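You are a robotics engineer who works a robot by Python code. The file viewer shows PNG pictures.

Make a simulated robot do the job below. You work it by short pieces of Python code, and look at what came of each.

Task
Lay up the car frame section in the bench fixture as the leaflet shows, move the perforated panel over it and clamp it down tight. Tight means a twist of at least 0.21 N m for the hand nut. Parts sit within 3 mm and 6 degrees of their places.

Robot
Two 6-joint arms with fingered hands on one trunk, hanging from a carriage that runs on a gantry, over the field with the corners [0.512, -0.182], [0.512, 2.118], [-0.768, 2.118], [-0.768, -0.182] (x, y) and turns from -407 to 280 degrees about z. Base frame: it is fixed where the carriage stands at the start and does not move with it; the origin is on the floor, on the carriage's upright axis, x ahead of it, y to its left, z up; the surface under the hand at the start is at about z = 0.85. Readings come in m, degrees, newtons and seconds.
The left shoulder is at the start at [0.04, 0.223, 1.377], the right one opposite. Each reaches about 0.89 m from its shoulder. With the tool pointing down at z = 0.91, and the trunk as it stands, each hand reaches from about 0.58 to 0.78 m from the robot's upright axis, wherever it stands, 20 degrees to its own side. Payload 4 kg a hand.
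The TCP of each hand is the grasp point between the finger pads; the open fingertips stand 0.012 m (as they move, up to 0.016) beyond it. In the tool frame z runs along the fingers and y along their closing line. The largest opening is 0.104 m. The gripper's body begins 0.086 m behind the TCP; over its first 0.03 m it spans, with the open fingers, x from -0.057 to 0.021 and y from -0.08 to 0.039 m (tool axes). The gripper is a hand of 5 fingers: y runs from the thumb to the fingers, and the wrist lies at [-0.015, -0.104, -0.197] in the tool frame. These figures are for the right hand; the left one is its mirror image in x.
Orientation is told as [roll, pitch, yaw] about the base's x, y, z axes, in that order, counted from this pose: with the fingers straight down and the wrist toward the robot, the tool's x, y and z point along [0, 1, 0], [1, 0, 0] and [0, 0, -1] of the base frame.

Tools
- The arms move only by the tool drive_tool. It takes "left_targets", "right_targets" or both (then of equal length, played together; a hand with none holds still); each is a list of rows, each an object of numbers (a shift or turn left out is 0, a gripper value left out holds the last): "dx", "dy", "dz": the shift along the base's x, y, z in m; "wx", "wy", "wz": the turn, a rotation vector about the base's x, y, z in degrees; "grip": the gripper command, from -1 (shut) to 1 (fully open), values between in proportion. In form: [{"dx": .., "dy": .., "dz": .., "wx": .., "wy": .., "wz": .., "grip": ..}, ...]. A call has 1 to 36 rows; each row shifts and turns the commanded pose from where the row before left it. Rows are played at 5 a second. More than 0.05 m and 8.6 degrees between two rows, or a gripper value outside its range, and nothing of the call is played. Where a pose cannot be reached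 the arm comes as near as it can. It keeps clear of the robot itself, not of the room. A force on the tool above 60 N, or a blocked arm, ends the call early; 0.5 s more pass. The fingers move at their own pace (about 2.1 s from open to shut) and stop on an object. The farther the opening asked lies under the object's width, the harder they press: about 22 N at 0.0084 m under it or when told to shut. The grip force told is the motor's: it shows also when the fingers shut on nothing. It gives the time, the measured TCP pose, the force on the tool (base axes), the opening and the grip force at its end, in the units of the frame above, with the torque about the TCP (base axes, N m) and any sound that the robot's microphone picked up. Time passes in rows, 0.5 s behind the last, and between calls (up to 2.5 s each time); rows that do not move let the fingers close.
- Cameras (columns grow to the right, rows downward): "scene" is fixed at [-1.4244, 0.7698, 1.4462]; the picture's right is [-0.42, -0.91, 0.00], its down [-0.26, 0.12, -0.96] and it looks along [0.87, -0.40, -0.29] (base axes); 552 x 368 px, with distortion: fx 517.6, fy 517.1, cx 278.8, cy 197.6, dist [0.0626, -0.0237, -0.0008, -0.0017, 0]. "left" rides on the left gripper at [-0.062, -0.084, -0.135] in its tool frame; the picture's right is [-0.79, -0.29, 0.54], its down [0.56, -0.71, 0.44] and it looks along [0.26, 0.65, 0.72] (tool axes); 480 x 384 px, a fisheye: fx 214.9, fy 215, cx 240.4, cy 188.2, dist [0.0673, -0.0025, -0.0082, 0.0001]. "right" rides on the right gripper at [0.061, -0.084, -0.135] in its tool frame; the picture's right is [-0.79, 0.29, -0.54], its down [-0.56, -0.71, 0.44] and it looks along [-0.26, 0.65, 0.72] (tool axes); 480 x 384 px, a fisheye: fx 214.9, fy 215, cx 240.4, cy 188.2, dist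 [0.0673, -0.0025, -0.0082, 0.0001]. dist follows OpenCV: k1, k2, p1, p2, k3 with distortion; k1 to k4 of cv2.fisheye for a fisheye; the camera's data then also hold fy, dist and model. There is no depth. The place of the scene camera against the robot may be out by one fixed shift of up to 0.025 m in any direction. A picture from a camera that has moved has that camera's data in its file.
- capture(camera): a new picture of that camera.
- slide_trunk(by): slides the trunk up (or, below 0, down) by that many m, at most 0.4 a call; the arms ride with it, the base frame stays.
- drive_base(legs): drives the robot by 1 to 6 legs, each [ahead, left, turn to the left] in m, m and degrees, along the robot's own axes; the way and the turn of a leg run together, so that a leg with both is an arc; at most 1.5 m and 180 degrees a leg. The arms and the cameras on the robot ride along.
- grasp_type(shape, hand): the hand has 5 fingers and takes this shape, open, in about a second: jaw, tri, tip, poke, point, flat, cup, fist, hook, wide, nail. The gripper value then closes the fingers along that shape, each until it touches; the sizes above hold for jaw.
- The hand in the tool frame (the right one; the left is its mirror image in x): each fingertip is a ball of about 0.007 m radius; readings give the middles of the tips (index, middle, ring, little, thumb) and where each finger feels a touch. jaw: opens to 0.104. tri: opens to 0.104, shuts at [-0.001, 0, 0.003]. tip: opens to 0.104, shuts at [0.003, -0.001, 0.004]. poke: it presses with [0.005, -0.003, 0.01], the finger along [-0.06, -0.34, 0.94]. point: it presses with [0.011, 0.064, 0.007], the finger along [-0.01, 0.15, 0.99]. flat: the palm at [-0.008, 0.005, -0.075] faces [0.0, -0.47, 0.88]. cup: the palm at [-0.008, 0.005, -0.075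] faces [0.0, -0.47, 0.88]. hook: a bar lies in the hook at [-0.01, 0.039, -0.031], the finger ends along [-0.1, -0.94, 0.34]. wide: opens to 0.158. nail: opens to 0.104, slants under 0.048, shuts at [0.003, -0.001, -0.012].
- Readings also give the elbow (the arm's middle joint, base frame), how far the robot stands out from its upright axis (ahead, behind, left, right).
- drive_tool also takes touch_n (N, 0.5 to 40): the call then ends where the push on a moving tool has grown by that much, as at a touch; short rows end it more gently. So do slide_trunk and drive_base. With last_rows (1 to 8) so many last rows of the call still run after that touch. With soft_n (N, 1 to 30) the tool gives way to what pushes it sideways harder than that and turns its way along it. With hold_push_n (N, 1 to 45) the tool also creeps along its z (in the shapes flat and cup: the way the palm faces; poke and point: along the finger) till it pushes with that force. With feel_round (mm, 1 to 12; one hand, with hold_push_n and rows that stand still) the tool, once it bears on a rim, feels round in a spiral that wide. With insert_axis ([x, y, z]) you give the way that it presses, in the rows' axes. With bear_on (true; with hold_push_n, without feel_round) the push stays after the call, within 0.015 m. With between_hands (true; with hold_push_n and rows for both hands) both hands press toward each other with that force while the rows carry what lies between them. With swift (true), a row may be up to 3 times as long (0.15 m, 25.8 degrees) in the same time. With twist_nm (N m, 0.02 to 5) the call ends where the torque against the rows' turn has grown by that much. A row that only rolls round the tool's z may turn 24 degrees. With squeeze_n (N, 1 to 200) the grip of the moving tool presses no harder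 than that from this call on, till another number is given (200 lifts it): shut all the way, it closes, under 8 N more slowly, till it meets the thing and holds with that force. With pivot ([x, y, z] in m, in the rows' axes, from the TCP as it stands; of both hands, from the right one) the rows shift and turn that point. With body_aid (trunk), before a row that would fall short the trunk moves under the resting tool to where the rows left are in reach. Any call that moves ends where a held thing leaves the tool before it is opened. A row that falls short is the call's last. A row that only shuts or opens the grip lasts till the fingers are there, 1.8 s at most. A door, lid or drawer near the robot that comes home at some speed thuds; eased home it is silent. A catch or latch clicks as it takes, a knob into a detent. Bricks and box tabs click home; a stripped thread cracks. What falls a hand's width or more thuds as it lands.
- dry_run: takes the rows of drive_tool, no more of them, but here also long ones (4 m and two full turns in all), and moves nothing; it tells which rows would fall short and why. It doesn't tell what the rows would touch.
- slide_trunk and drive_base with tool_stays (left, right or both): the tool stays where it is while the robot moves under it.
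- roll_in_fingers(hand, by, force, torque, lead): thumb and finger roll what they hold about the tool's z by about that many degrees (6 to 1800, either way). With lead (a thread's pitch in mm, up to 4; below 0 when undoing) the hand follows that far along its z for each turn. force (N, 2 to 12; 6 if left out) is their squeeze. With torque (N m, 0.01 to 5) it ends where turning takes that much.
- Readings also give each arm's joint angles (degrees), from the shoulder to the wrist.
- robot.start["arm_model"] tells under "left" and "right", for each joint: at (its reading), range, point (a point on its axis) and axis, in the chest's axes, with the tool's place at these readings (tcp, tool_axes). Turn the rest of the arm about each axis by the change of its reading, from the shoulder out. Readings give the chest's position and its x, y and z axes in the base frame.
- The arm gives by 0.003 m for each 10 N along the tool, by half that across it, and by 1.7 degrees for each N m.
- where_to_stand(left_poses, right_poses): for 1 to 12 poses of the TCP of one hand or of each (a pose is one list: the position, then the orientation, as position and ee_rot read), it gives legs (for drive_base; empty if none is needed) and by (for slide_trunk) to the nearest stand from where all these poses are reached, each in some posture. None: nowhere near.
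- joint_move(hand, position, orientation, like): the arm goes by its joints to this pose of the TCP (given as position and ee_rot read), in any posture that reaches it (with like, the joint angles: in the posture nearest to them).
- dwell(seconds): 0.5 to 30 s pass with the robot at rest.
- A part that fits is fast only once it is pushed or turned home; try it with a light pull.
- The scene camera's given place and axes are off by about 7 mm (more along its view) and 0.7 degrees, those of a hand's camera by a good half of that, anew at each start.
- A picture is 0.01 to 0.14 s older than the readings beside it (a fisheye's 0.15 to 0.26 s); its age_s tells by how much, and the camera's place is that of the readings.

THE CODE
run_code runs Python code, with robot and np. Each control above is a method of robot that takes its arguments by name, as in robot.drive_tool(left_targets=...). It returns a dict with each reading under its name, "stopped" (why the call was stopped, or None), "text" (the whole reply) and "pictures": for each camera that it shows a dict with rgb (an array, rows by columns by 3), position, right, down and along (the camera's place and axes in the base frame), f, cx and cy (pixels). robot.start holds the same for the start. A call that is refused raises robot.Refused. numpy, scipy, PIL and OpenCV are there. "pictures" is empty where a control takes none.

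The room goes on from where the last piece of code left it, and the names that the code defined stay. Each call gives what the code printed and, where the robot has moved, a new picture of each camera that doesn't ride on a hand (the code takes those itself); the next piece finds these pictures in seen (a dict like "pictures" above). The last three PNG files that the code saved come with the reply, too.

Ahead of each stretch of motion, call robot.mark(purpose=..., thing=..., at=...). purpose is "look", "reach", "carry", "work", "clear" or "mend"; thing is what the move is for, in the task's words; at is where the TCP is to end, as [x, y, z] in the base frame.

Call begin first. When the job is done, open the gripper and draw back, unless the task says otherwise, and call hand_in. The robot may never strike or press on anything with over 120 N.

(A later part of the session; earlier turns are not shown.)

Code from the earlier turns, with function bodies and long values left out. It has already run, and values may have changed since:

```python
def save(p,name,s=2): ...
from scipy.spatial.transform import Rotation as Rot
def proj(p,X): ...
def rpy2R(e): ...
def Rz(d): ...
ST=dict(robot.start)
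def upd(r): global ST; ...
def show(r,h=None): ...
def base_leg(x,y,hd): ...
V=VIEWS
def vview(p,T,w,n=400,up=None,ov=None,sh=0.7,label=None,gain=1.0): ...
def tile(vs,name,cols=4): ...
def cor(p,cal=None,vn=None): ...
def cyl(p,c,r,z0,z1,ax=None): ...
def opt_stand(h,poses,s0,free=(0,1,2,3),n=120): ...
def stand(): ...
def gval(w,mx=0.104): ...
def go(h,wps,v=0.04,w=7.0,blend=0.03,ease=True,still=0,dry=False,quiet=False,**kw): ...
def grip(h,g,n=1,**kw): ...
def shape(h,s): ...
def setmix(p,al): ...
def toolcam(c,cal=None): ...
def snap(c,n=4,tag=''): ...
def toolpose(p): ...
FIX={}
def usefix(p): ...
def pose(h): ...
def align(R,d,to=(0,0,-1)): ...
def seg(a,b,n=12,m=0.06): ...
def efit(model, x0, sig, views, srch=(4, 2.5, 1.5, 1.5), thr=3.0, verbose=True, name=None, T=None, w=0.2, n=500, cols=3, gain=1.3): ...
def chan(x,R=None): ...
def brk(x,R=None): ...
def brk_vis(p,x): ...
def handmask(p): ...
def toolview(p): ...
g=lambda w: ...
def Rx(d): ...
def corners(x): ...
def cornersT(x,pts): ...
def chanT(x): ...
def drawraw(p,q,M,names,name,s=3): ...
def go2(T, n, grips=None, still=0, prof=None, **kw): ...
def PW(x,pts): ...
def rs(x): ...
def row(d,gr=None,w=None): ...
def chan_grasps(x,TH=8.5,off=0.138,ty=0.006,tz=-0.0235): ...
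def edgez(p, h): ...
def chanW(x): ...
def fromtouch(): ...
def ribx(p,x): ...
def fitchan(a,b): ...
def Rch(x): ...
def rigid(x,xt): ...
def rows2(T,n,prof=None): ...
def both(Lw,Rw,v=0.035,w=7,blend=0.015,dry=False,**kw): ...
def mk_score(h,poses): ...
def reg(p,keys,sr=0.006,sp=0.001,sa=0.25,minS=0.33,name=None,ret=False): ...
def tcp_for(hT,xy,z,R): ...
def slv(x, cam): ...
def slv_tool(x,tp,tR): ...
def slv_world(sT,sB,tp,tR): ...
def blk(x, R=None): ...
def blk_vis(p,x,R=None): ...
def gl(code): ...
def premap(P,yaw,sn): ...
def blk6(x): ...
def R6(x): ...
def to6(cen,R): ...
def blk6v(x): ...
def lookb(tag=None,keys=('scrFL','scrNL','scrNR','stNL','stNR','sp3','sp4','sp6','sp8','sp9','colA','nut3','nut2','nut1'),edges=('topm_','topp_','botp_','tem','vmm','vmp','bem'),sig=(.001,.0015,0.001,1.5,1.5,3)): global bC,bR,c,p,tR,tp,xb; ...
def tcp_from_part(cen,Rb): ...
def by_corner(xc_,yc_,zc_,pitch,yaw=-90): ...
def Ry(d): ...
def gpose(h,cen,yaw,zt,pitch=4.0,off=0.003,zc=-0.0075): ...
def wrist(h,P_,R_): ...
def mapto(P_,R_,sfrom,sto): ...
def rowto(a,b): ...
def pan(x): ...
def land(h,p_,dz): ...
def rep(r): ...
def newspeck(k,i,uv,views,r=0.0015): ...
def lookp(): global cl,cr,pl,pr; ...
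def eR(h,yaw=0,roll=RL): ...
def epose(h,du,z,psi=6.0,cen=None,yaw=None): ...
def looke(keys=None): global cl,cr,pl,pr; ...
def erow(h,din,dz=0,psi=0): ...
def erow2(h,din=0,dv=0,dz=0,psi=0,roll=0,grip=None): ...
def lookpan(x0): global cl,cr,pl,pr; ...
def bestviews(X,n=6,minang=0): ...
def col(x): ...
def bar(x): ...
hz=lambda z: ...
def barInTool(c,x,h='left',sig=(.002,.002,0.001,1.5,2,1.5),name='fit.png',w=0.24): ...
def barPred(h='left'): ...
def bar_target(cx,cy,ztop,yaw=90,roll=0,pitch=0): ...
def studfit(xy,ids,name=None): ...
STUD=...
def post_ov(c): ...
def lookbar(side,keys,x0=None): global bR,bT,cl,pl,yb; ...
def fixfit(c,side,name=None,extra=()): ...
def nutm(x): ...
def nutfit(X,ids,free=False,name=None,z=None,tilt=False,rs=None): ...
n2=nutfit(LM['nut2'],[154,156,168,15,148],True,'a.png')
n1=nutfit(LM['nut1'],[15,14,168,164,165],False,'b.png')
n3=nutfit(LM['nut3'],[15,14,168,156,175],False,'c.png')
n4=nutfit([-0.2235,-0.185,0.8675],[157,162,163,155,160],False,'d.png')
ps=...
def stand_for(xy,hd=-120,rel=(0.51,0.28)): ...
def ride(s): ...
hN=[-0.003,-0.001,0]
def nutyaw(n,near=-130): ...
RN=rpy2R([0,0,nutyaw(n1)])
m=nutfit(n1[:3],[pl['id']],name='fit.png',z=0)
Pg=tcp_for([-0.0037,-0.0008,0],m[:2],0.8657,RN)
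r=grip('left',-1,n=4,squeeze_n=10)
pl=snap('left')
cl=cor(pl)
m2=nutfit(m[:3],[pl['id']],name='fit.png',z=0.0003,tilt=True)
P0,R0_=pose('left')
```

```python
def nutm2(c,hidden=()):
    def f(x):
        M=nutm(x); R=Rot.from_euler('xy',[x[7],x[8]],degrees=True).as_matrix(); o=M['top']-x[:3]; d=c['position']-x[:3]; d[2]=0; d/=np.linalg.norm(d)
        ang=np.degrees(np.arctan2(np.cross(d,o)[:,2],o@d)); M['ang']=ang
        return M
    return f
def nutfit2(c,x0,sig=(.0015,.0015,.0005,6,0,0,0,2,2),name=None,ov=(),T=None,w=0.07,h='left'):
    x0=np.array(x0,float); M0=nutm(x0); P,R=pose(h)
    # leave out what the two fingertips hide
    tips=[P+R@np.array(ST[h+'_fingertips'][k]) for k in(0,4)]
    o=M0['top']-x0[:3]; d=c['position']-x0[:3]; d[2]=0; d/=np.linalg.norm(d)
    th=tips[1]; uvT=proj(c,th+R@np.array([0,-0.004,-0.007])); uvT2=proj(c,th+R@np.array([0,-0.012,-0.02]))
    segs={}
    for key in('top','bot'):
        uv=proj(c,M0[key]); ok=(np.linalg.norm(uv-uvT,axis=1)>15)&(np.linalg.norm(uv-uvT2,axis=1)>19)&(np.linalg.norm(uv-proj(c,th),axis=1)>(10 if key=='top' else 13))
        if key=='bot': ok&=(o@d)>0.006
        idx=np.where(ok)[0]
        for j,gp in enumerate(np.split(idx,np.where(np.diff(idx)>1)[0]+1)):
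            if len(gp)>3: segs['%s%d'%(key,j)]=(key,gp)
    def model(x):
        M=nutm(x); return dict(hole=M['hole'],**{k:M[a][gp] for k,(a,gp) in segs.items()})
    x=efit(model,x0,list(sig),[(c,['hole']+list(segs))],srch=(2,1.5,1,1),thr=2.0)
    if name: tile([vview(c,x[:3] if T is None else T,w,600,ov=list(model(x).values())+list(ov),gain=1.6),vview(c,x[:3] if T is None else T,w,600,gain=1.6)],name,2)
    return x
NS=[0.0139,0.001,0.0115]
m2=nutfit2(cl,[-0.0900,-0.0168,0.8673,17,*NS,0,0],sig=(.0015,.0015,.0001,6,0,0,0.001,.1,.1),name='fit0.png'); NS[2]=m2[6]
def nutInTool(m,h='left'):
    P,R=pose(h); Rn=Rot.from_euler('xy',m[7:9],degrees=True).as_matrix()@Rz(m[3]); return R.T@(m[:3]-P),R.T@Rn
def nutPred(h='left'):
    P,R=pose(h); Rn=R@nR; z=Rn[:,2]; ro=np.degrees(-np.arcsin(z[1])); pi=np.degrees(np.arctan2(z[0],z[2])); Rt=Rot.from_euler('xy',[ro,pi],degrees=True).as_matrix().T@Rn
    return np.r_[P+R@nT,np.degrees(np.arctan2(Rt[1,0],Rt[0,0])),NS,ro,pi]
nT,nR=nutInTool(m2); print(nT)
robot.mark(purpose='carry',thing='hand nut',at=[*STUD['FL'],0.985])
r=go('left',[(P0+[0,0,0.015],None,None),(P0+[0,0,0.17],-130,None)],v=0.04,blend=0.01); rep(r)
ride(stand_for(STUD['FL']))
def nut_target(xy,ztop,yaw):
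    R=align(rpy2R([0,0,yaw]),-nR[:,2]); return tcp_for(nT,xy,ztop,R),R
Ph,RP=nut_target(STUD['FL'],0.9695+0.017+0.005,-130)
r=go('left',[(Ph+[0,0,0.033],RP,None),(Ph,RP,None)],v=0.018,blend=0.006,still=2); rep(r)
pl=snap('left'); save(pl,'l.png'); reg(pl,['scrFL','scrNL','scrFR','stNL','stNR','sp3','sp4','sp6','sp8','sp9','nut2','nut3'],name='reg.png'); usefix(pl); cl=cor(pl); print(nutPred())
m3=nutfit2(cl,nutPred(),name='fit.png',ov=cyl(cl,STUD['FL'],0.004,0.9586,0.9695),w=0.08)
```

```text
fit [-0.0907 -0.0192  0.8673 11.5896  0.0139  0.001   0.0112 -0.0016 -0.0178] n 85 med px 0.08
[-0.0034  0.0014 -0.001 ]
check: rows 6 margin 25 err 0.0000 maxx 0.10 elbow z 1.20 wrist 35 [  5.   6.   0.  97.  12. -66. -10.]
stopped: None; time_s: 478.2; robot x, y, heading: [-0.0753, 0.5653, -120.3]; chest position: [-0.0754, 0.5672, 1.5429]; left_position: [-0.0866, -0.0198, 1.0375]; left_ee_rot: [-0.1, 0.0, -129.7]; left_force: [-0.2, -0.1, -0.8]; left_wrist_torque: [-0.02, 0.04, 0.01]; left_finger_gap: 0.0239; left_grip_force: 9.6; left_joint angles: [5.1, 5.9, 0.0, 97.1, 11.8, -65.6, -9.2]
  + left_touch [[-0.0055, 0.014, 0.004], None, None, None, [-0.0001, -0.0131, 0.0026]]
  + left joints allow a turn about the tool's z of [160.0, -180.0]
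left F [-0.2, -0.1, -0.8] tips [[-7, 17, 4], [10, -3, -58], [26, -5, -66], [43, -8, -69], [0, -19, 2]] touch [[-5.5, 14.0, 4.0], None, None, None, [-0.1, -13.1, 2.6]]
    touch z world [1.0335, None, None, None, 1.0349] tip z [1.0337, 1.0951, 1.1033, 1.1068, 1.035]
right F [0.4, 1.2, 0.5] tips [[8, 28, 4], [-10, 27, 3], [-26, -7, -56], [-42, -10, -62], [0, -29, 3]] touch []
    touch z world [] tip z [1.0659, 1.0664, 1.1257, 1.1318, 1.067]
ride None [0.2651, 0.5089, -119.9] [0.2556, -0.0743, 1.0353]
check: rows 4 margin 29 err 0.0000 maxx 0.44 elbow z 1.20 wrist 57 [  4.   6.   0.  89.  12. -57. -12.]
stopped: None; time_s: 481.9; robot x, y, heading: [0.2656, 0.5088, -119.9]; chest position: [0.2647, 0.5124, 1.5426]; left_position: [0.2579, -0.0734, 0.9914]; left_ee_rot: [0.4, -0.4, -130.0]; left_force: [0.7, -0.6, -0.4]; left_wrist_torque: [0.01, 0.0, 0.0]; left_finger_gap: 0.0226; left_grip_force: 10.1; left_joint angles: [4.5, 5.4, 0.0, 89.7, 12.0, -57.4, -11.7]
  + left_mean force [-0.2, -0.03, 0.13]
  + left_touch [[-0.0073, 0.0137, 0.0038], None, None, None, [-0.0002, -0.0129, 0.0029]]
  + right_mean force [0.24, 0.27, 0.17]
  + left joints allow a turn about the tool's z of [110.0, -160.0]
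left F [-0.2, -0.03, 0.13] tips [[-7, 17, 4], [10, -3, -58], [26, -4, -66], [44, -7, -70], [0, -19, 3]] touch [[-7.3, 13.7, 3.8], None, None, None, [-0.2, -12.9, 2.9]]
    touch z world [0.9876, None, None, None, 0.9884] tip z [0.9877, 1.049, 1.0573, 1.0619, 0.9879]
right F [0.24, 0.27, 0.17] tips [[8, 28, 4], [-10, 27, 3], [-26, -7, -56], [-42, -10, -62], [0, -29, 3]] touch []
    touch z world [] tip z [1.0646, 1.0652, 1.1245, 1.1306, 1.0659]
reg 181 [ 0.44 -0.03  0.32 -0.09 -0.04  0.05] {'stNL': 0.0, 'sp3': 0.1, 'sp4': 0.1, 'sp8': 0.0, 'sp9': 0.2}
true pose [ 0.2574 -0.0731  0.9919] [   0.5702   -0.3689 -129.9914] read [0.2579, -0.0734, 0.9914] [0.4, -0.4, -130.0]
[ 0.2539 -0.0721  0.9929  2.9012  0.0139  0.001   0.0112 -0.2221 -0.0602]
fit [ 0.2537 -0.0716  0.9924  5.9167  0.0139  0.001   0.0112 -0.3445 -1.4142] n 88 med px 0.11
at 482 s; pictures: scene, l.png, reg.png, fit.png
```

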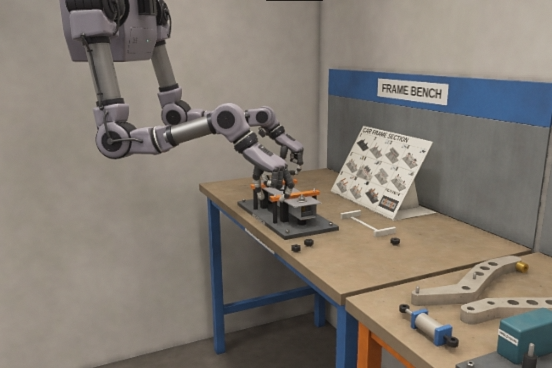

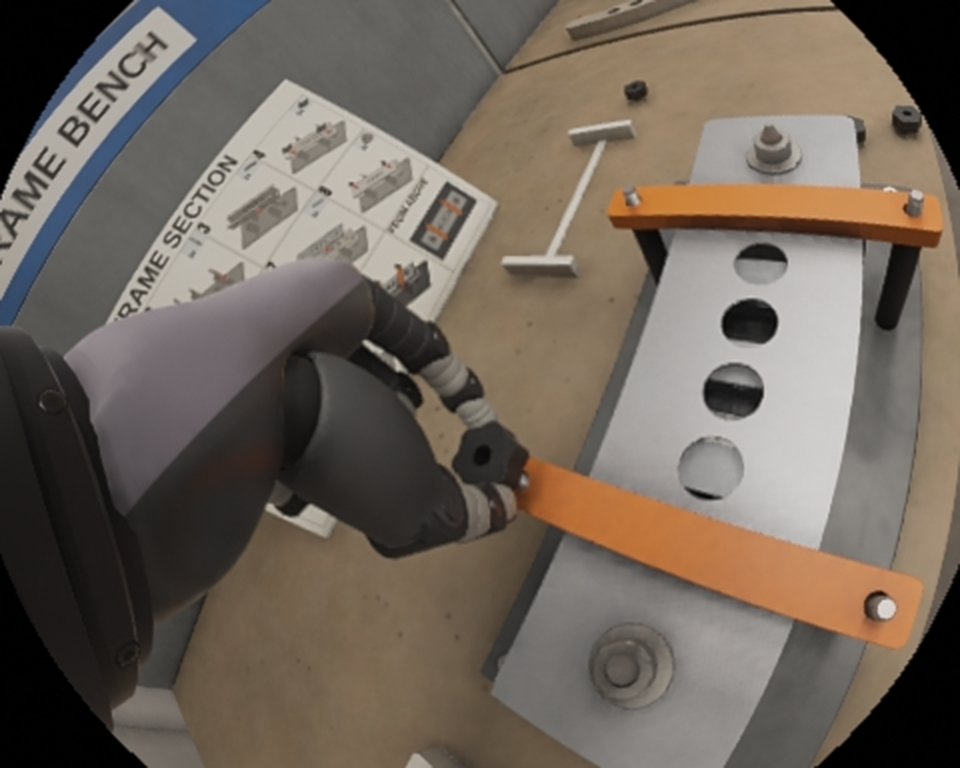

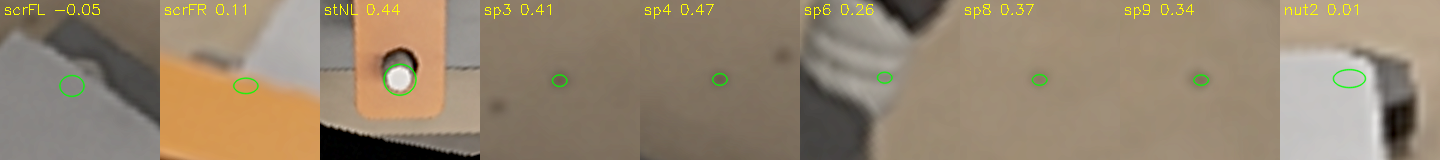

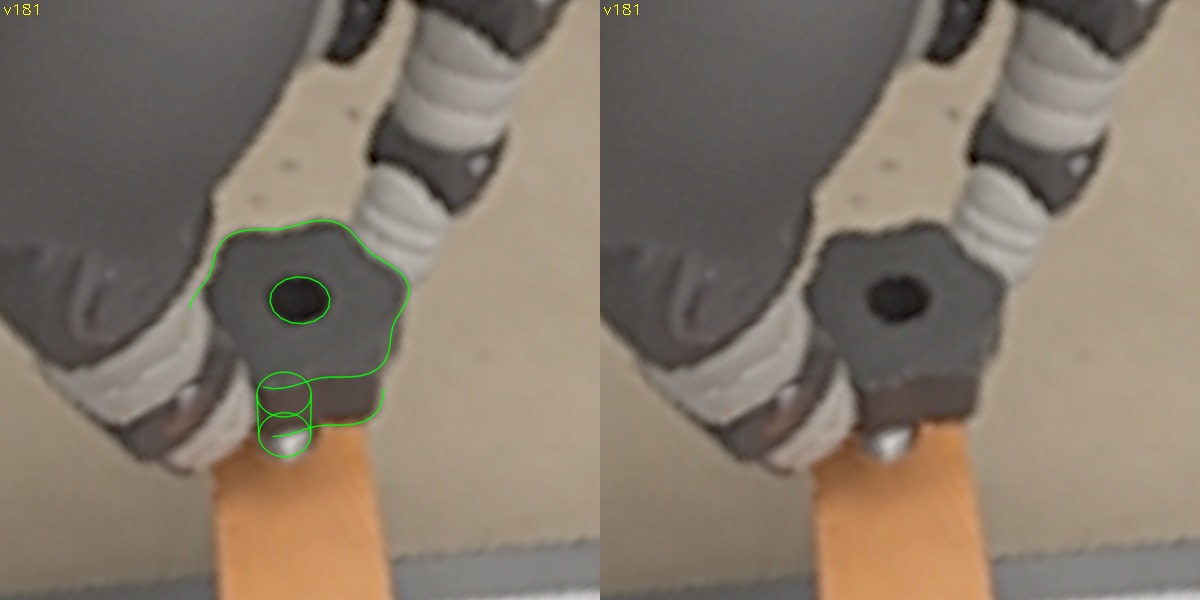

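```python
m3[7:9]*=0.5; nT,nR=nutInTool(m3)
def looknut(k,keys,x0=None,name='fit.png',sig=(.0015,.0015,.0005,6,0,0,0,2,2)):
    global pl,cl
    FIX.pop('left',None); pl=snap('left'); reg(pl,keys); usefix(pl); cl=cor(pl)
    m=nutfit2(cl,nutPred() if x0 is None else x0,sig=sig,name=name,ov=cyl(cl,STUD[k],0.004,0.9586,0.9695),w=0.08)
    print('nut minus stud mm',((m[:2]-STUD[k])*1000).round(2),'top',m[2].round(4)); return m
KN=['stNL','sp3','sp4','sp8','sp9']
d=STUD['FL']-m3[:2]
r=upd(robot.drive_tool(left_targets=[dict(dx=float(d[0]),dy=float(d[1]),dz=-0.0025),dict(dx=0),dict(dx=0)])); show(r,'left')
m4=looknut('FL',KN)
```

```text
stopped: None; time_s: 482.6; robot x, y, heading: [0.2655, 0.5088, -119.9]; chest position: [0.2647, 0.5124, 1.5426]; left_position: [0.26, -0.0755, 0.989]; left_ee_rot: [0.4, -0.4, -130.0]; left_force: [0.2, 0.6, 0.9]; left_wrist_torque: [-0.01, -0.01, -0.03]; left_finger_gap: 0.0226; left_grip_force: 10.5; left_joint angles: [4.5, 5.7, 0.0, 89.1, 12.5, -56.8, -11.9]
  + left_mean force [-0.13, 0.19, -0.25]
  + left_touch [[-0.0071, 0.014, 0.0043], None, None, None, [-0.0013, -0.0131, 0.0031]]
  + right_mean force [0.1, -0.1, -0.12]
  + left joints allow a turn about the tool's z of [110.0, -160.0]
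reg 182 [ 0.52 -0.48 -0.13 -0.03 -0.07 -0.01] {'stNL': 0.0, 'sp3': 0.2, 'sp4': 0.1, 'sp8': 0.2, 'sp9': 0.2}
true pose [ 0.2602 -0.0748  0.9886] [   0.5433   -0.2963 -129.9612] read [0.26, -0.0755, 0.989] [0.4, -0.4, -130.0]
fit [ 0.2565 -0.0732  0.989   5.7901  0.0139  0.001   0.0112 -0.4827 -1.0608] n 89 med px 0.10
nut minus stud mm [ 0.46 -0.81] top 0.989
at 483 s; pictures: scene, fit.png
```

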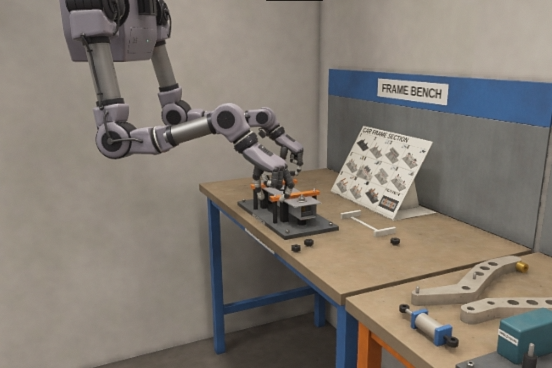

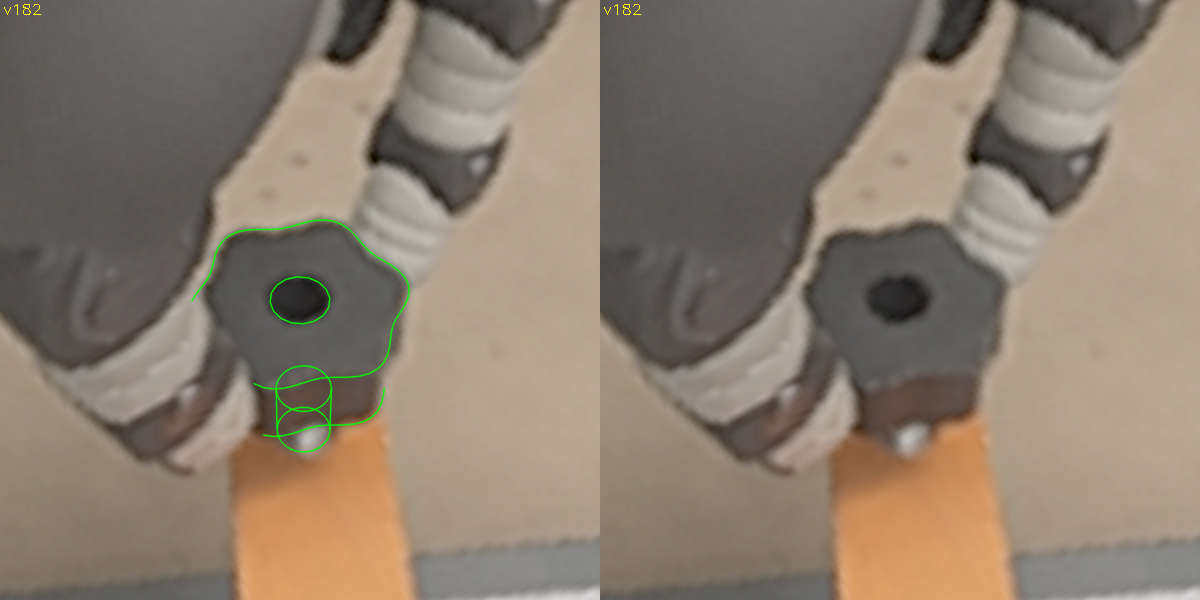

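```python
rows=[dict(dx=-0.0006,dy=0.0007,dz=-0.001)]+[dict(dz=-0.001)]*7
r=upd(robot.drive_tool(left_targets=rows,touch_n=2)); show(r,'left'); rep(r)
m5=looknut('FL',KN)
```

```text
stopped: stopped in row 7 (left hand): the force on the tool changed by as much as was asked; the commanded pose now lies on the row's line, as far along as the tool got; time_s: 484.6; robot x, y, heading: [0.2655, 0.5088, -119.9]; chest position: [0.2647, 0.5124, 1.5426]; left_position: [0.2619, -0.0745, 0.9847]; left_ee_rot: [0.4, -0.4, -130.0]; left_force: [-0.2, 0.3, 1.5]; left_wrist_torque: [-0.03, 0.03, -0.01]; left_finger_gap: 0.0227; left_grip_force: 10.0; left_joint angles: [4.4, 5.8, 0.0, 88.5, 12.6, -56.1, -12.0]
  + left_touch [[-0.0067, 0.0143, 0.0044], None, None, None, [0.0002, -0.0131, 0.003]]
  + left joints allow a turn about the tool's z of [110.0, -160.0]
  + stopped in row 7 (left hand) the force on the tool changed by as much as was asked; the commanded pose now lies on the row's line, as far along as the tool got
left F [-0.2, 0.3, 1.5] tips [[-7, 17, 4], [10, -3, -58], [26, -4, -66], [44, -7, -70], [1, -18, 2]] touch [[-6.7, 14.3, 4.4], None, None, None, [0.2, -13.1, 3.0]]
    touch z world [0.9804, None, None, None, 0.9816] tip z [0.981, 1.0423, 1.0506, 1.0552, 0.9823]
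right F [0.9, 0.3, -0.1] tips [[8, 28, 4], [-10, 27, 3], [-26, -7, -56], [-42, -10, -62], [0, -29, 3]] touch []
    touch z world [] tip z [1.0646, 1.0652, 1.1245, 1.1306, 1.0659]
reg 183 [ 0.    0.07  0.2  -0.02  0.03  0.01] {'sp3': 0.1, 'sp4': 0.0, 'sp9': 0.1}
true pose [ 0.261  -0.0743  0.9846] [   0.4601   -0.3603 -129.9853] read [0.2619, -0.0745, 0.9847] [0.4, -0.4, -130.0]
fit [ 0.2579 -0.0736  0.985   2.0272  0.0139  0.001   0.0112  0.6167  0.982 ] n 90 med px 0.12
nut minus stud mm [ 1.86 -1.19] top 0.985
at 485 s; pictures: scene, fit.png
```

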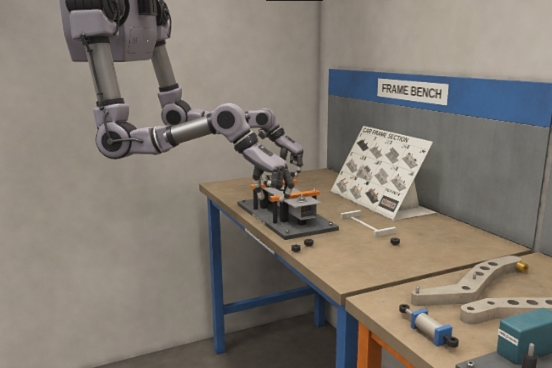

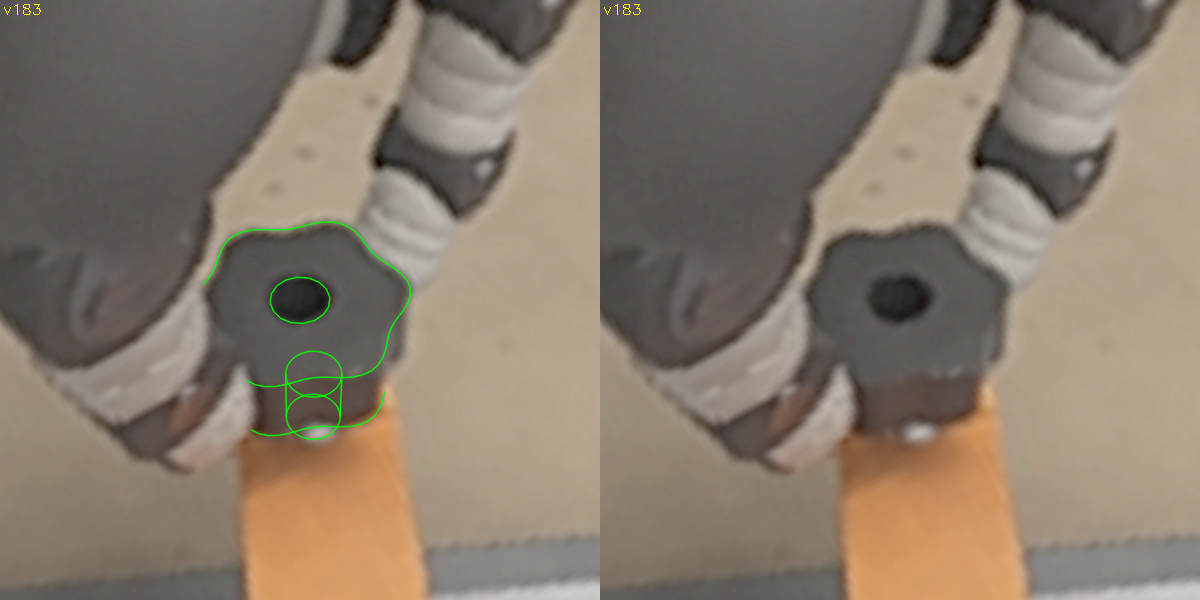

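```python
rows=[dict(dx=-0.001,dy=0.0006)]*2+[dict(dx=0)]*2
r=upd(robot.drive_tool(left_targets=rows)); show(r,'left')
m5=looknut('FL',KN)
```

```text
stopped: None; time_s: 485.4; robot x, y, heading: [0.2656, 0.5088, -119.9]; chest position: [0.2647, 0.5124, 1.5426]; left_position: [0.2582, -0.0726, 0.9849]; left_ee_rot: [0.4, -0.4, -130.0]; left_force: [-0.3, 0.4, -0.5]; left_wrist_torque: [0.0, 0.01, 0.02]; left_finger_gap: 0.0226; left_grip_force: 10.3; left_joint angles: [4.4, 5.3, 0.0, 88.6, 12.1, -56.2, -12.0]
  + left_mean force [-0.51, 0.03, -0.06]
  + left_touch [[-0.0056, 0.0149, 0.0043], None, None, None, [0.0002, -0.0132, 0.0028]]
  + right_mean force [-0.17, 0.03, 0.28]
  + left joints allow a turn about the tool's z of [110.0, -160.0]
reg 184 [ 0.34  0.26 -0.05  0.02 -0.02  0.  ] {'stNL': 0.0, 'sp3': 0.0, 'sp4': 0.0, 'sp9': 0.0}
true pose [ 0.2585 -0.0727  0.9849] [   0.4582   -0.2998 -129.9862] read [0.2582, -0.0726, 0.9849] [0.4, -0.4, -130.0]
fit [ 0.2549 -0.0717  0.9854  4.5555  0.0139  0.001   0.0112 -1.2114 -3.5092] n 88 med px 0.10
nut minus stud mm [-1.11  0.69] top 0.9854
at 485 s; pictures: scene, fit.png
```

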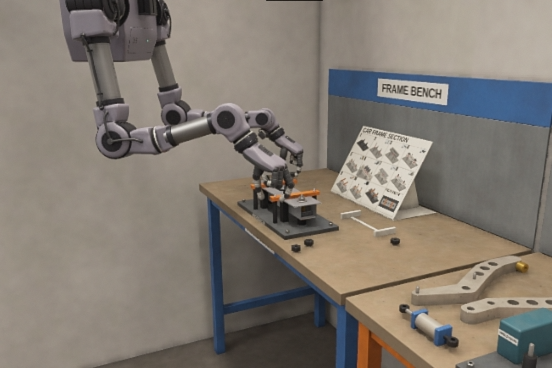

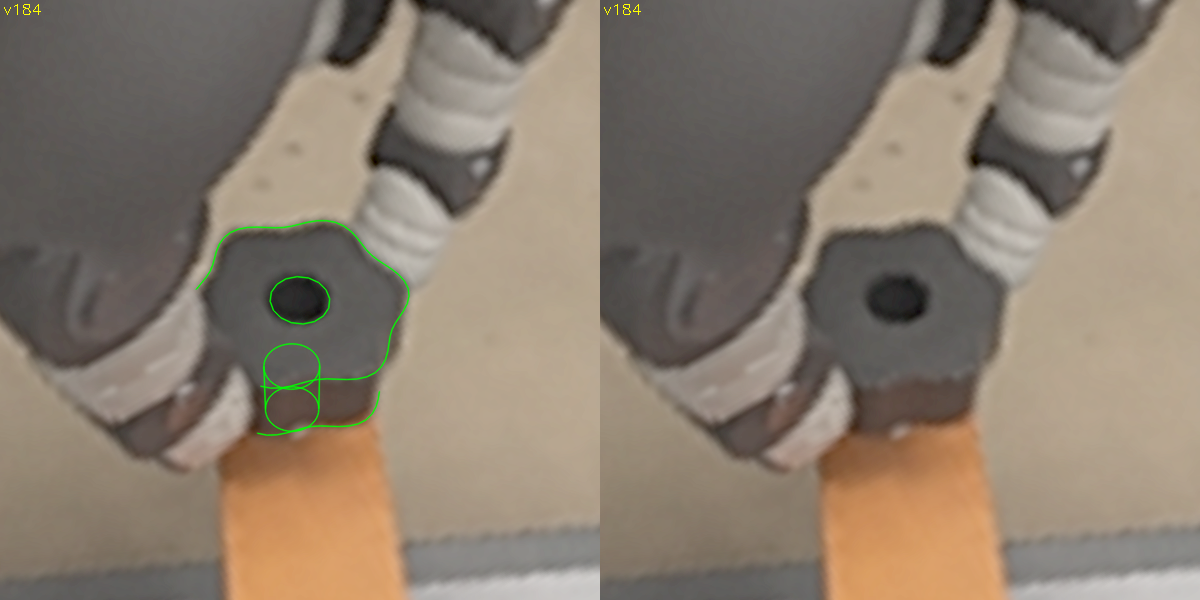

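```python
rows=[dict(dx=0.0005,dy=-0.0003,dz=-0.0008)]+[dict(dz=-0.001)]*6
r=upd(robot.drive_tool(left_targets=rows,touch_n=2)); show(r,'left')
m5=looknut('FL',KN)
```

```text
stopped: stopped in row 3 (left hand): the force on the tool changed by as much as was asked; the commanded pose now lies on the row's line, as far along as the tool got; time_s: 486.4; robot x, y, heading: [0.2656, 0.5088, -119.9]; chest position: [0.2647, 0.5124, 1.5426]; left_position: [0.2581, -0.0729, 0.9849]; left_ee_rot: [0.4, -0.4, -130.1]; left_force: [0.8, 0.4, 1.5]; left_wrist_torque: [0.0, -0.04, -0.01]; left_finger_gap: 0.0222; left_grip_force: 10.3; left_joint angles: [4.4, 5.3, 0.0, 88.5, 12.1, -56.2, -12.0]
  + left_touch [[-0.0068, 0.0139, 0.0039], None, None, None, [-0.0011, -0.0124, 0.0029]]
  + left joints allow a turn about the tool's z of [110.0, -160.0]
  + stopped in row 3 (left hand) the force on the tool changed by as much as was asked; the commanded pose now lies on the row's line, as far along as the tool got
reg 185 [ 0.31  0.19 -0.08  0.03 -0.03  0.04] {'stNL': 0.0, 'sp3': 0.0, 'sp4': 0.0, 'sp9': 0.0}
true pose [ 0.2584 -0.0731  0.9849] [   0.4682   -0.2855 -129.9957] read [0.2581, -0.0729, 0.9849] [0.4, -0.4, -130.1]
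fit [ 0.2539 -0.0716  0.9855  7.7074  0.0139  0.001   0.0112 -0.9886 -4.8002] n 89 med px 0.11
nut minus stud mm [-2.05  0.83] top 0.9855
at 486 s; pictures: scene, fit.png
```

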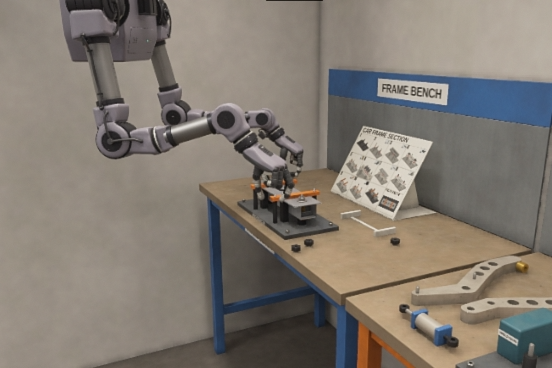

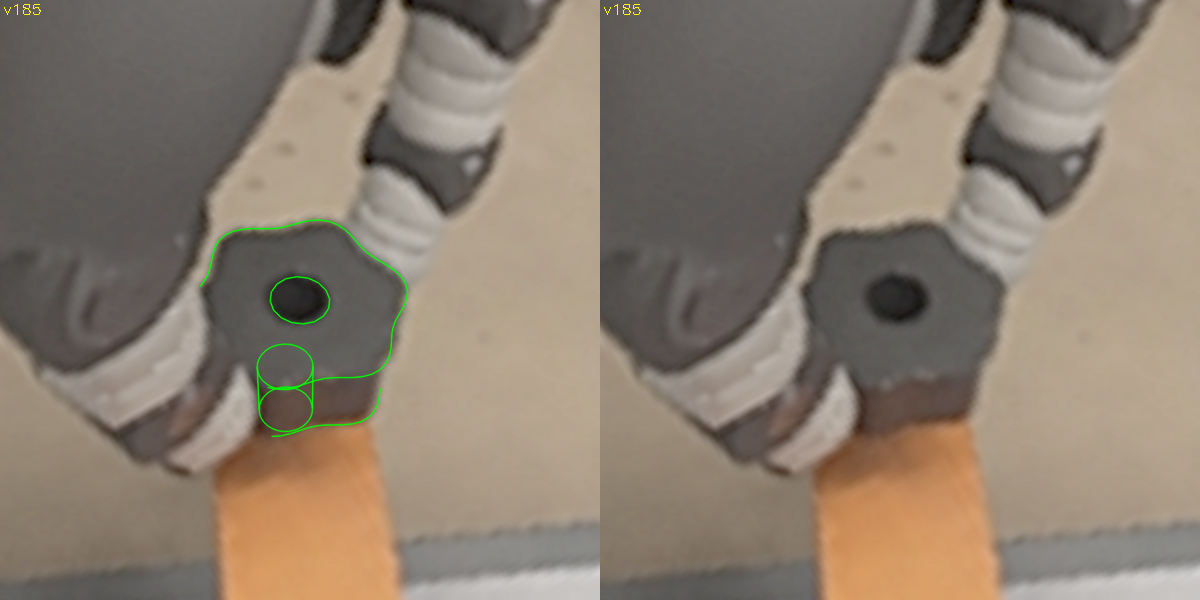

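```python
ts=[]
for i,x0 in((182,m4),(183,[0.2579,-0.0736,0.985,2,*NS,0.6,1]),(184,[0.2549,-0.0717,0.9854,4.5,*NS,-1.2,-3.5]),(185,m5)):
    c=cor(V[i]); FIX['left']=(np.array(ST['left_position']),)+toolpose(V[i])
    m_=nutfit2(c,x0,sig=(.002,.002,.0004,6,0,0,0,8,8)); R=Rot.from_euler('xy',m_[7:9],degrees=True).as_matrix(); b=m_[:3]-R[:,2]*0.017
    print(i,'bottom - stud',((b[:2]-STUD['FL'])*1000).round(2),b[2].round(4),'in tool',(nutInTool(m_)[0]*1000).round(1))
    M=nutm(m_); ts.append(vview(c,[*STUD['FL'],0.975],0.05,450,gain=2.0))
usefix(V[185])
pr=snap('right'); ts.append(vview(cor(pr),[*STUD['FL'],0.975],0.08,450,up=[0,0,1],gain=1.5)); sc=snap('scene'); ts.append(vview(sc,[*STUD['FL'],0.975],0.15,450,up=[0,0,1],gain=1.5))
tile(ts,'fit.png',3)
```

```text
fit [ 0.2564 -0.0732  0.9891  6.0178  0.0139  0.001   0.0112 -0.298  -1.7547] n 86 med px 0.13
182 bottom - stud [ 0.92 -0.9 ] 0.9721 in tool [-3.9  1.2 -0.5]
fit [ 0.2579 -0.0738  0.9848  1.4319  0.0139  0.001   0.0112  0.9392  1.8049] n 86 med px 0.10
183 bottom - stud [ 1.36 -1.11] 0.9678 in tool [-2.8  1.6 -0.2]
fit [ 0.2548 -0.0718  0.9853  4.7063  0.0139  0.001   0.0112 -1.2617 -3.9931] n 85 med px 0.11
184 bottom - stud [0.03 0.22] 0.9683 in tool [-3.4  1.7 -0.4]
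fit [ 0.2539 -0.0715  0.9856  8.4196  0.0139  0.001   0.0112 -1.1039 -5.285 ] n 91 med px 0.11
185 bottom - stud [-0.54  0.54] 0.9686 in tool [-4.5  1.7 -0.7]
true pose [ 0.2584 -0.0731  0.9849] [   0.4682   -0.2855 -129.9957] read [0.2581, -0.0729, 0.9849] [0.4, -0.4, -130.1]
at 486 s; pictures: fit.png
```

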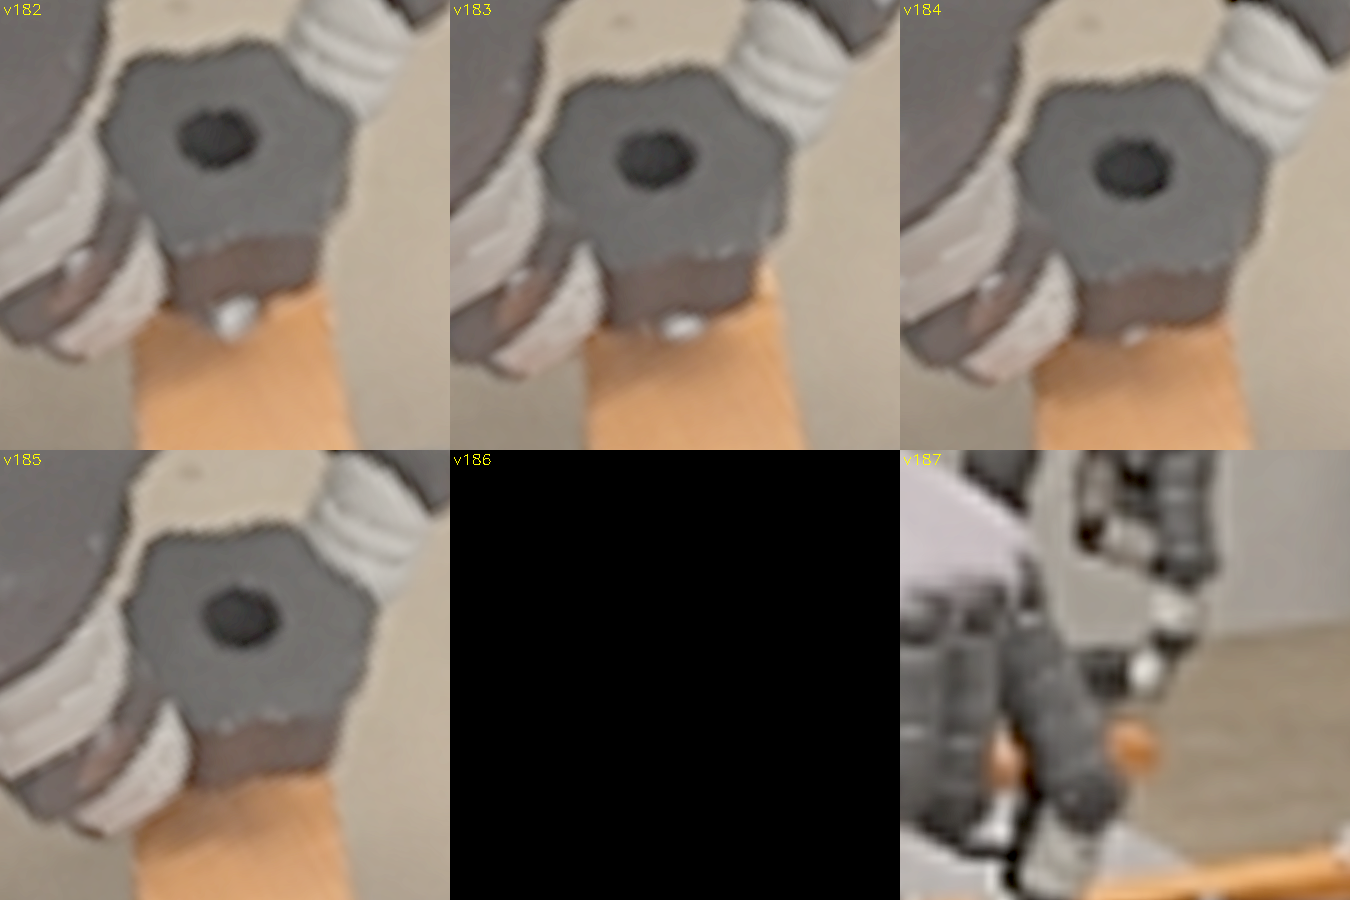

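```python
rows=[dict(dx=0.001,dy=-0.0006)]+[dict(dx=0)]*3
r=upd(robot.drive_tool(left_targets=rows)); show(r,'left')
def looknut(k,keys,x0=None,name='fit.png',sig=(.002,.002,.0005,8,0,0,0,5,5)):
    global pl,cl
    FIX.pop('left',None); pl=snap('left'); reg(pl,keys); usefix(pl); cl=cor(pl)
    m=nutfit2(cl,nutPred() if x0 is None else x0,sig=sig,name=name,ov=cyl(cl,STUD[k],0.004,0.9586,0.9695),w=0.08)
    R=Rot.from_euler('xy',m[7:9],degrees=True).as_matrix(); b=m[:3]-R[:,2]*0.017
    print('nut top - stud mm',((m[:2]-STUD[k])*1000).round(2),'top',m[2].round(4),'bottom',((b[:2]-STUD[k])*1000).round(2),'in tool',(nutInTool(m)[0]*1000).round(1)); return m
m5=looknut('FL',KN)
```

```text
stopped: None; time_s: 487.3; robot x, y, heading: [0.2655, 0.5088, -119.9]; chest position: [0.2647, 0.5124, 1.5426]; left_position: [0.2605, -0.0743, 0.9856]; left_ee_rot: [0.5, -0.2, -130.0]; left_force: [0.8, -0.1, 0.5]; left_wrist_torque: [0.0, -0.02, -0.02]; left_finger_gap: 0.0222; left_grip_force: 9.9; left_joint angles: [4.4, 5.5, 0.0, 88.5, 12.3, -56.2, -12.0]
  + left_mean force [-0.26, 0.01, 0.01]
  + left_touch [[-0.0068, 0.0139, 0.004], None, None, None, [-0.0009, -0.0123, 0.003]]
  + right_mean force [-0.15, 0.24, -0.32]
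  + left joints allow a turn about the tool's z of [110.0, -160.0]
reg 188 [ 0.01  0.34 -0.15  0.07  0.    0.02] {'stNL': 0.0, 'sp3': 0.0, 'sp4': 0.0, 'sp8': 0.2, 'sp9': 0.3}
true pose [ 0.2594 -0.0737  0.9849] [   0.4796   -0.2064 -130.0033] read [0.2605, -0.0743, 0.9856] [0.5, -0.2, -130.0]
fit [ 0.2549 -0.0722  0.9855  8.3275  0.0139  0.001   0.0112 -0.6354 -5.2555] n 90 med px 0.11
nut top - stud mm [-1.09  0.2 ] top 0.9855 bottom [0.47 0.01] in tool [-4.4  1.7 -0.6]
at 487 s; pictures: scene, fit.png
```

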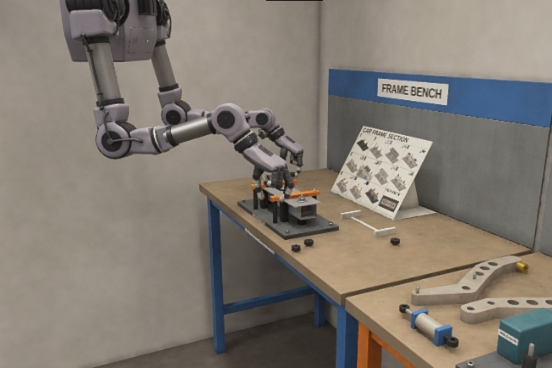

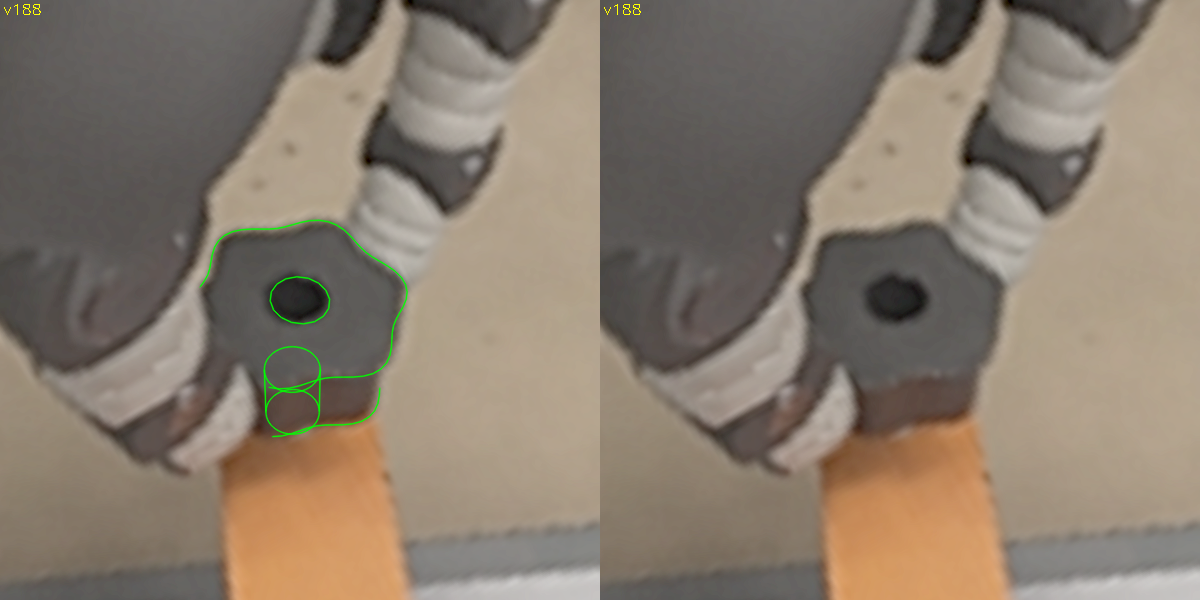

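```python
FIX['left']=(np.array(ST['left_position']),)+toolpose(V[180])
_=nutfit2(cor(V[180]),m2,sig=(.002,.002,.0002,6,0,0,0,8,8)); FIX.pop('left')
robot.mark(purpose='work',thing='hand nut',at=[*STUD['FL'],0.976])
r=upd(robot.drive_tool(left_targets=[dict(dx=0.0004)]+[dict(dx=0)]*4,hold_push_n=2.5)); show(r,'left')
m5=looknut('FL',KN)
```

```text
fit [-0.0909 -0.0193  0.8674 12.7901  0.0139  0.001   0.0112  0.3619 -3.4921] n 84 med px 0.08
stopped: None; time_s: 488.7; robot x, y, heading: [0.2655, 0.5087, -119.9]; chest position: [0.2646, 0.5121, 1.5426]; left_position: [0.2604, -0.0738, 0.9795]; left_ee_rot: [0.4, -0.6, -129.9]; left_force: [-0.4, -1.3, -0.5]; left_wrist_torque: [0.0, 0.02, -0.01]; left_finger_gap: 0.0219; left_grip_force: 10.3; left_joint angles: [4.4, 5.4, 0.0, 87.5, 12.4, -55.1, -12.3]
  + left_mean force [-0.04, -0.6, -0.41]
  + left_touch [[-0.0067, 0.0139, 0.0043], None, None, None, [-0.0008, -0.0123, 0.0031]]
  + right_mean force [0.18, 0.01, 0.3]
  + left joints allow a turn about the tool's z of [110.0, -150.0]
reg 189 [ 0.1   0.12  0.88 -0.04 -0.03 -0.13] {'sp3': 0.1, 'sp4': 0.1, 'sp8': 0.1, 'sp9': 0.3}
true pose [ 0.2598 -0.0738  0.9799] [   0.5254   -0.4402 -130.0604] read [0.2604, -0.0738, 0.9795] [0.4, -0.6, -129.9]
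fit [ 0.2555 -0.0728  0.9803  7.0931  0.0139  0.001   0.0112 -1.178  -5.4543] n 91 med px 0.11
nut top - stud mm [-0.53 -0.41] top 0.9803 bottom [ 1.09 -0.76] in tool [-3.9  2.  -0.5]
at 489 s; pictures: scene, fit.png
```

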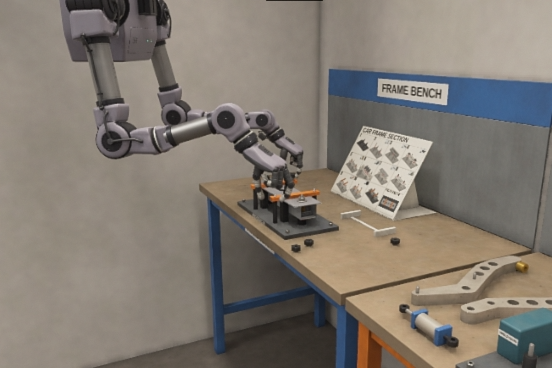

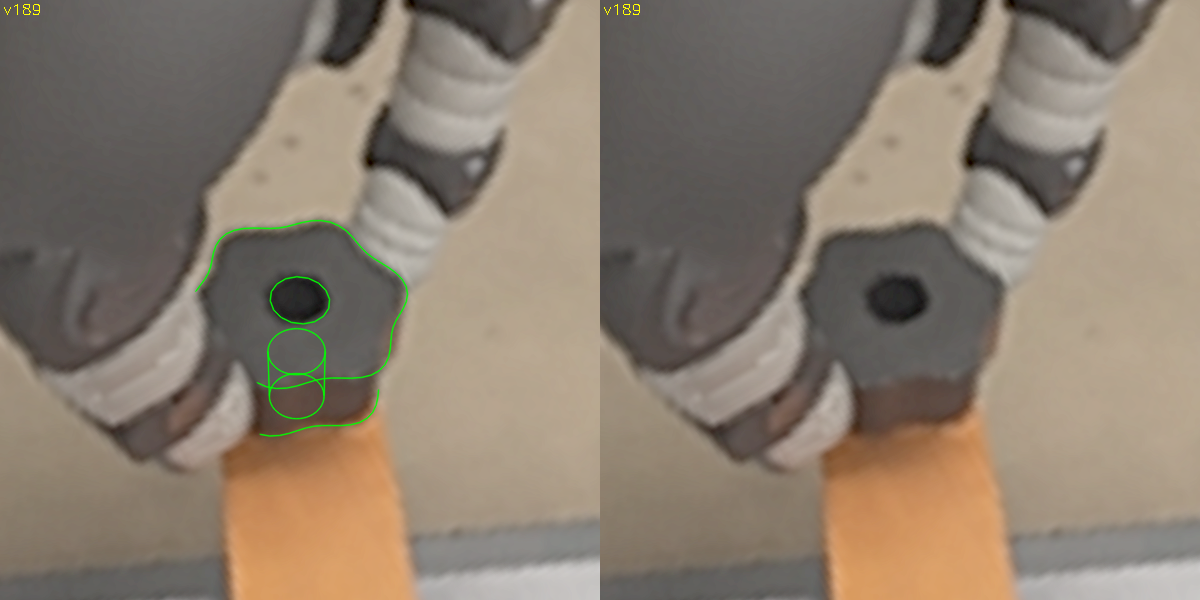

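```python
r=upd(robot.drive_tool(left_targets=[dict(dx=0)]*5,hold_push_n=2.5)); show(r,'left'); print(r['text'][-400:] if r['stopped'] else '')
m5=looknut('FL',KN)
```

```text
stopped: None; time_s: 489.9; robot x, y, heading: [0.2655, 0.5088, -119.9]; chest position: [0.2646, 0.5121, 1.5426]; left_position: [0.2605, -0.0738, 0.979]; left_ee_rot: [0.3, -0.6, -129.9]; left_force: [-0.1, -1.9, 3.4]; left_wrist_torque: [-0.06, 0.02, 0.01]; left_finger_gap: 0.0219; left_grip_force: 10.1; left_joint angles: [4.4, 5.5, 0.0, 87.4, 12.5, -55.0, -12.3]
  + left_mean force [-0.53, -1.38, 2.56]
  + left_touch [[-0.0076, 0.0133, 0.0039], None, None, None, [-0.001, -0.0116, 0.0031]]
  + right_mean force [-0.09, 0.01, 0.01]
  + left joints allow a turn about the tool's z of [110.0, -150.0]

reg 190 [ 0.09 -0.19  0.44 -0.06 -0.05 -0.06] {'sp3': 0.0, 'sp4': 0.1, 'sp8': 0.1}
true pose [ 0.2598 -0.0742  0.9789] [   0.4735   -0.4625 -129.9956] read [0.2605, -0.0738, 0.979] [0.3, -0.6, -129.9]
fit [ 0.2558 -0.074   0.979   5.6183  0.0139  0.001   0.0112 -0.8413 -1.7682] n 88 med px 0.12
nut top - stud mm [-0.22 -1.56] top 0.979 bottom [ 0.3  -1.81] in tool [-3.3  2.4 -0.1]
at 490 s; pictures: scene, fit.png
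```

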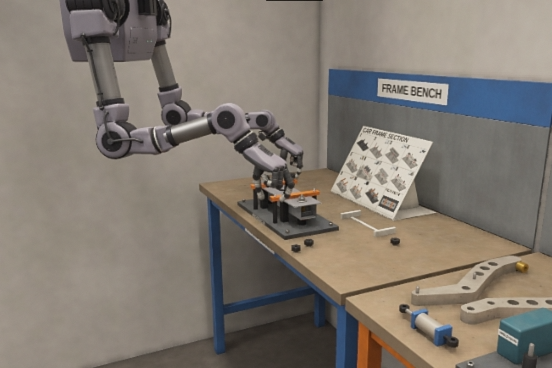

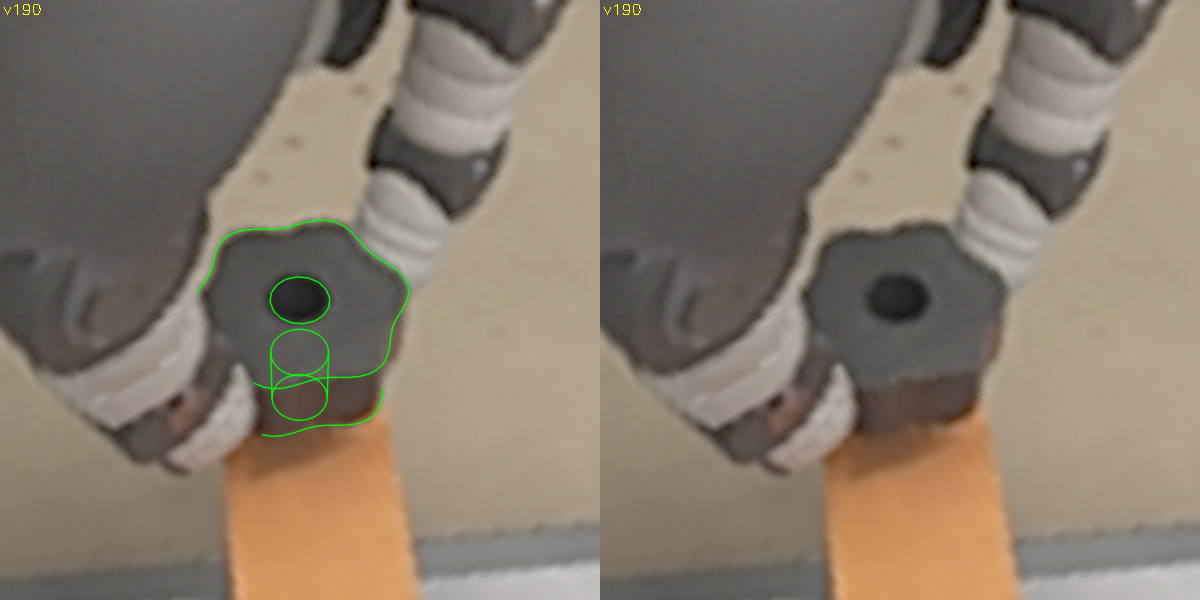

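```python
r=upd(robot.roll_in_fingers(hand='left',by=720,force=5,torque=0.05,lead=1.25)); print(r['text'])
m5=looknut('FL',KN,x0=[*STUD['FL'],0.979,m5[3],*NS,0,0],sig=(.0005,.0005,.002,30,0,0,0,1,1))
```

```text
time_s: 541.5
left_position: [0.2571, -0.0721, 0.9763]
left_ee_rot: [0.8, -0.9, -130.6]
left_force: [0.1, 0.1, -0.8]
left_mean force: [0.25, -0.38, -0.2]
left_wrist_torque: [0.03, -0.02, -0.01]
left_finger_gap: 0.0325
left_grip_force: 0.2
left_shape: tip
left_fingertips: [[-0.0065, 0.0221, 0.004], [0.0101, -0.0048, -0.0481], [0.0262, -0.0076, -0.0558], [0.0424, -0.0105, -0.0623], [0.0003, -0.0238, 0.0023]]
left_joint angles: [4.2, 5.0, 0.0, 87.2, 12.1, -54.1, -13.0]
left_elbow: [0.4346, 0.3014, 1.2042]
right_position: [-0.2532, 0.2406, 1.0687]
right_ee_rot: [0.4, 0.0, -126.5]
right_force: [-0.2, -0.1, -0.2]
right_mean force: [-0.01, -0.05, -0.05]
right_wrist_torque: [-0.02, 0.01, -0.02]
right_finger_gap: 0.039
right_grip_force: 0.0
right_shape: tri
right_fingertips: [[0.0082, 0.0279, 0.004], [-0.0099, 0.0271, 0.0033], [-0.0261, -0.0073, -0.0561], [-0.0422, -0.0097, -0.0623], [0.0001, -0.0289, 0.0028]]
right_joint angles: [2.5, 5.9, 0.0, 104.3, 1.4, -70.2, 8.0]
right_elbow: [-0.0038, 0.5666, 1.2009]
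trunk travel left (down, up): [-0.715, 0.085]
robot x, y, heading: [0.2655, 0.5088, -119.9]
stands out: [0.558, 0.094, 0.359, 0.376]
chest position: [0.2646, 0.5124, 1.5426]
chest axes: [[-0.5031, -0.8643, 0.0], [0.8643, -0.5031, 0.0], [0.0, 0.0, 1.0]]
fingers rolled: 720.0
strokes: 6
reg 191 [ 0.32 -0.04 -0.24  0.02 -0.04  0.07] {'sp3': 0.0, 'sp4': 0.0, 'sp8': 0.1, 'sp9': 0.0}
true pose [ 0.2574 -0.0717  0.9763] [   0.7969   -0.8112 -130.4645] read [0.2571, -0.0721, 0.9763] [0.8, -0.9, -130.6]
fit [  0.2563  -0.0724   0.9791 -14.6447   0.0139   0.001    0.0112   0.5634  -0.4301] n 99 med px 0.11
nut top - stud mm [0.26 0.01] top 0.9791 bottom [0.38 0.18] in tool [-0.3  1.3 -2.8]
at 542 s; pictures: scene, fit.png
```

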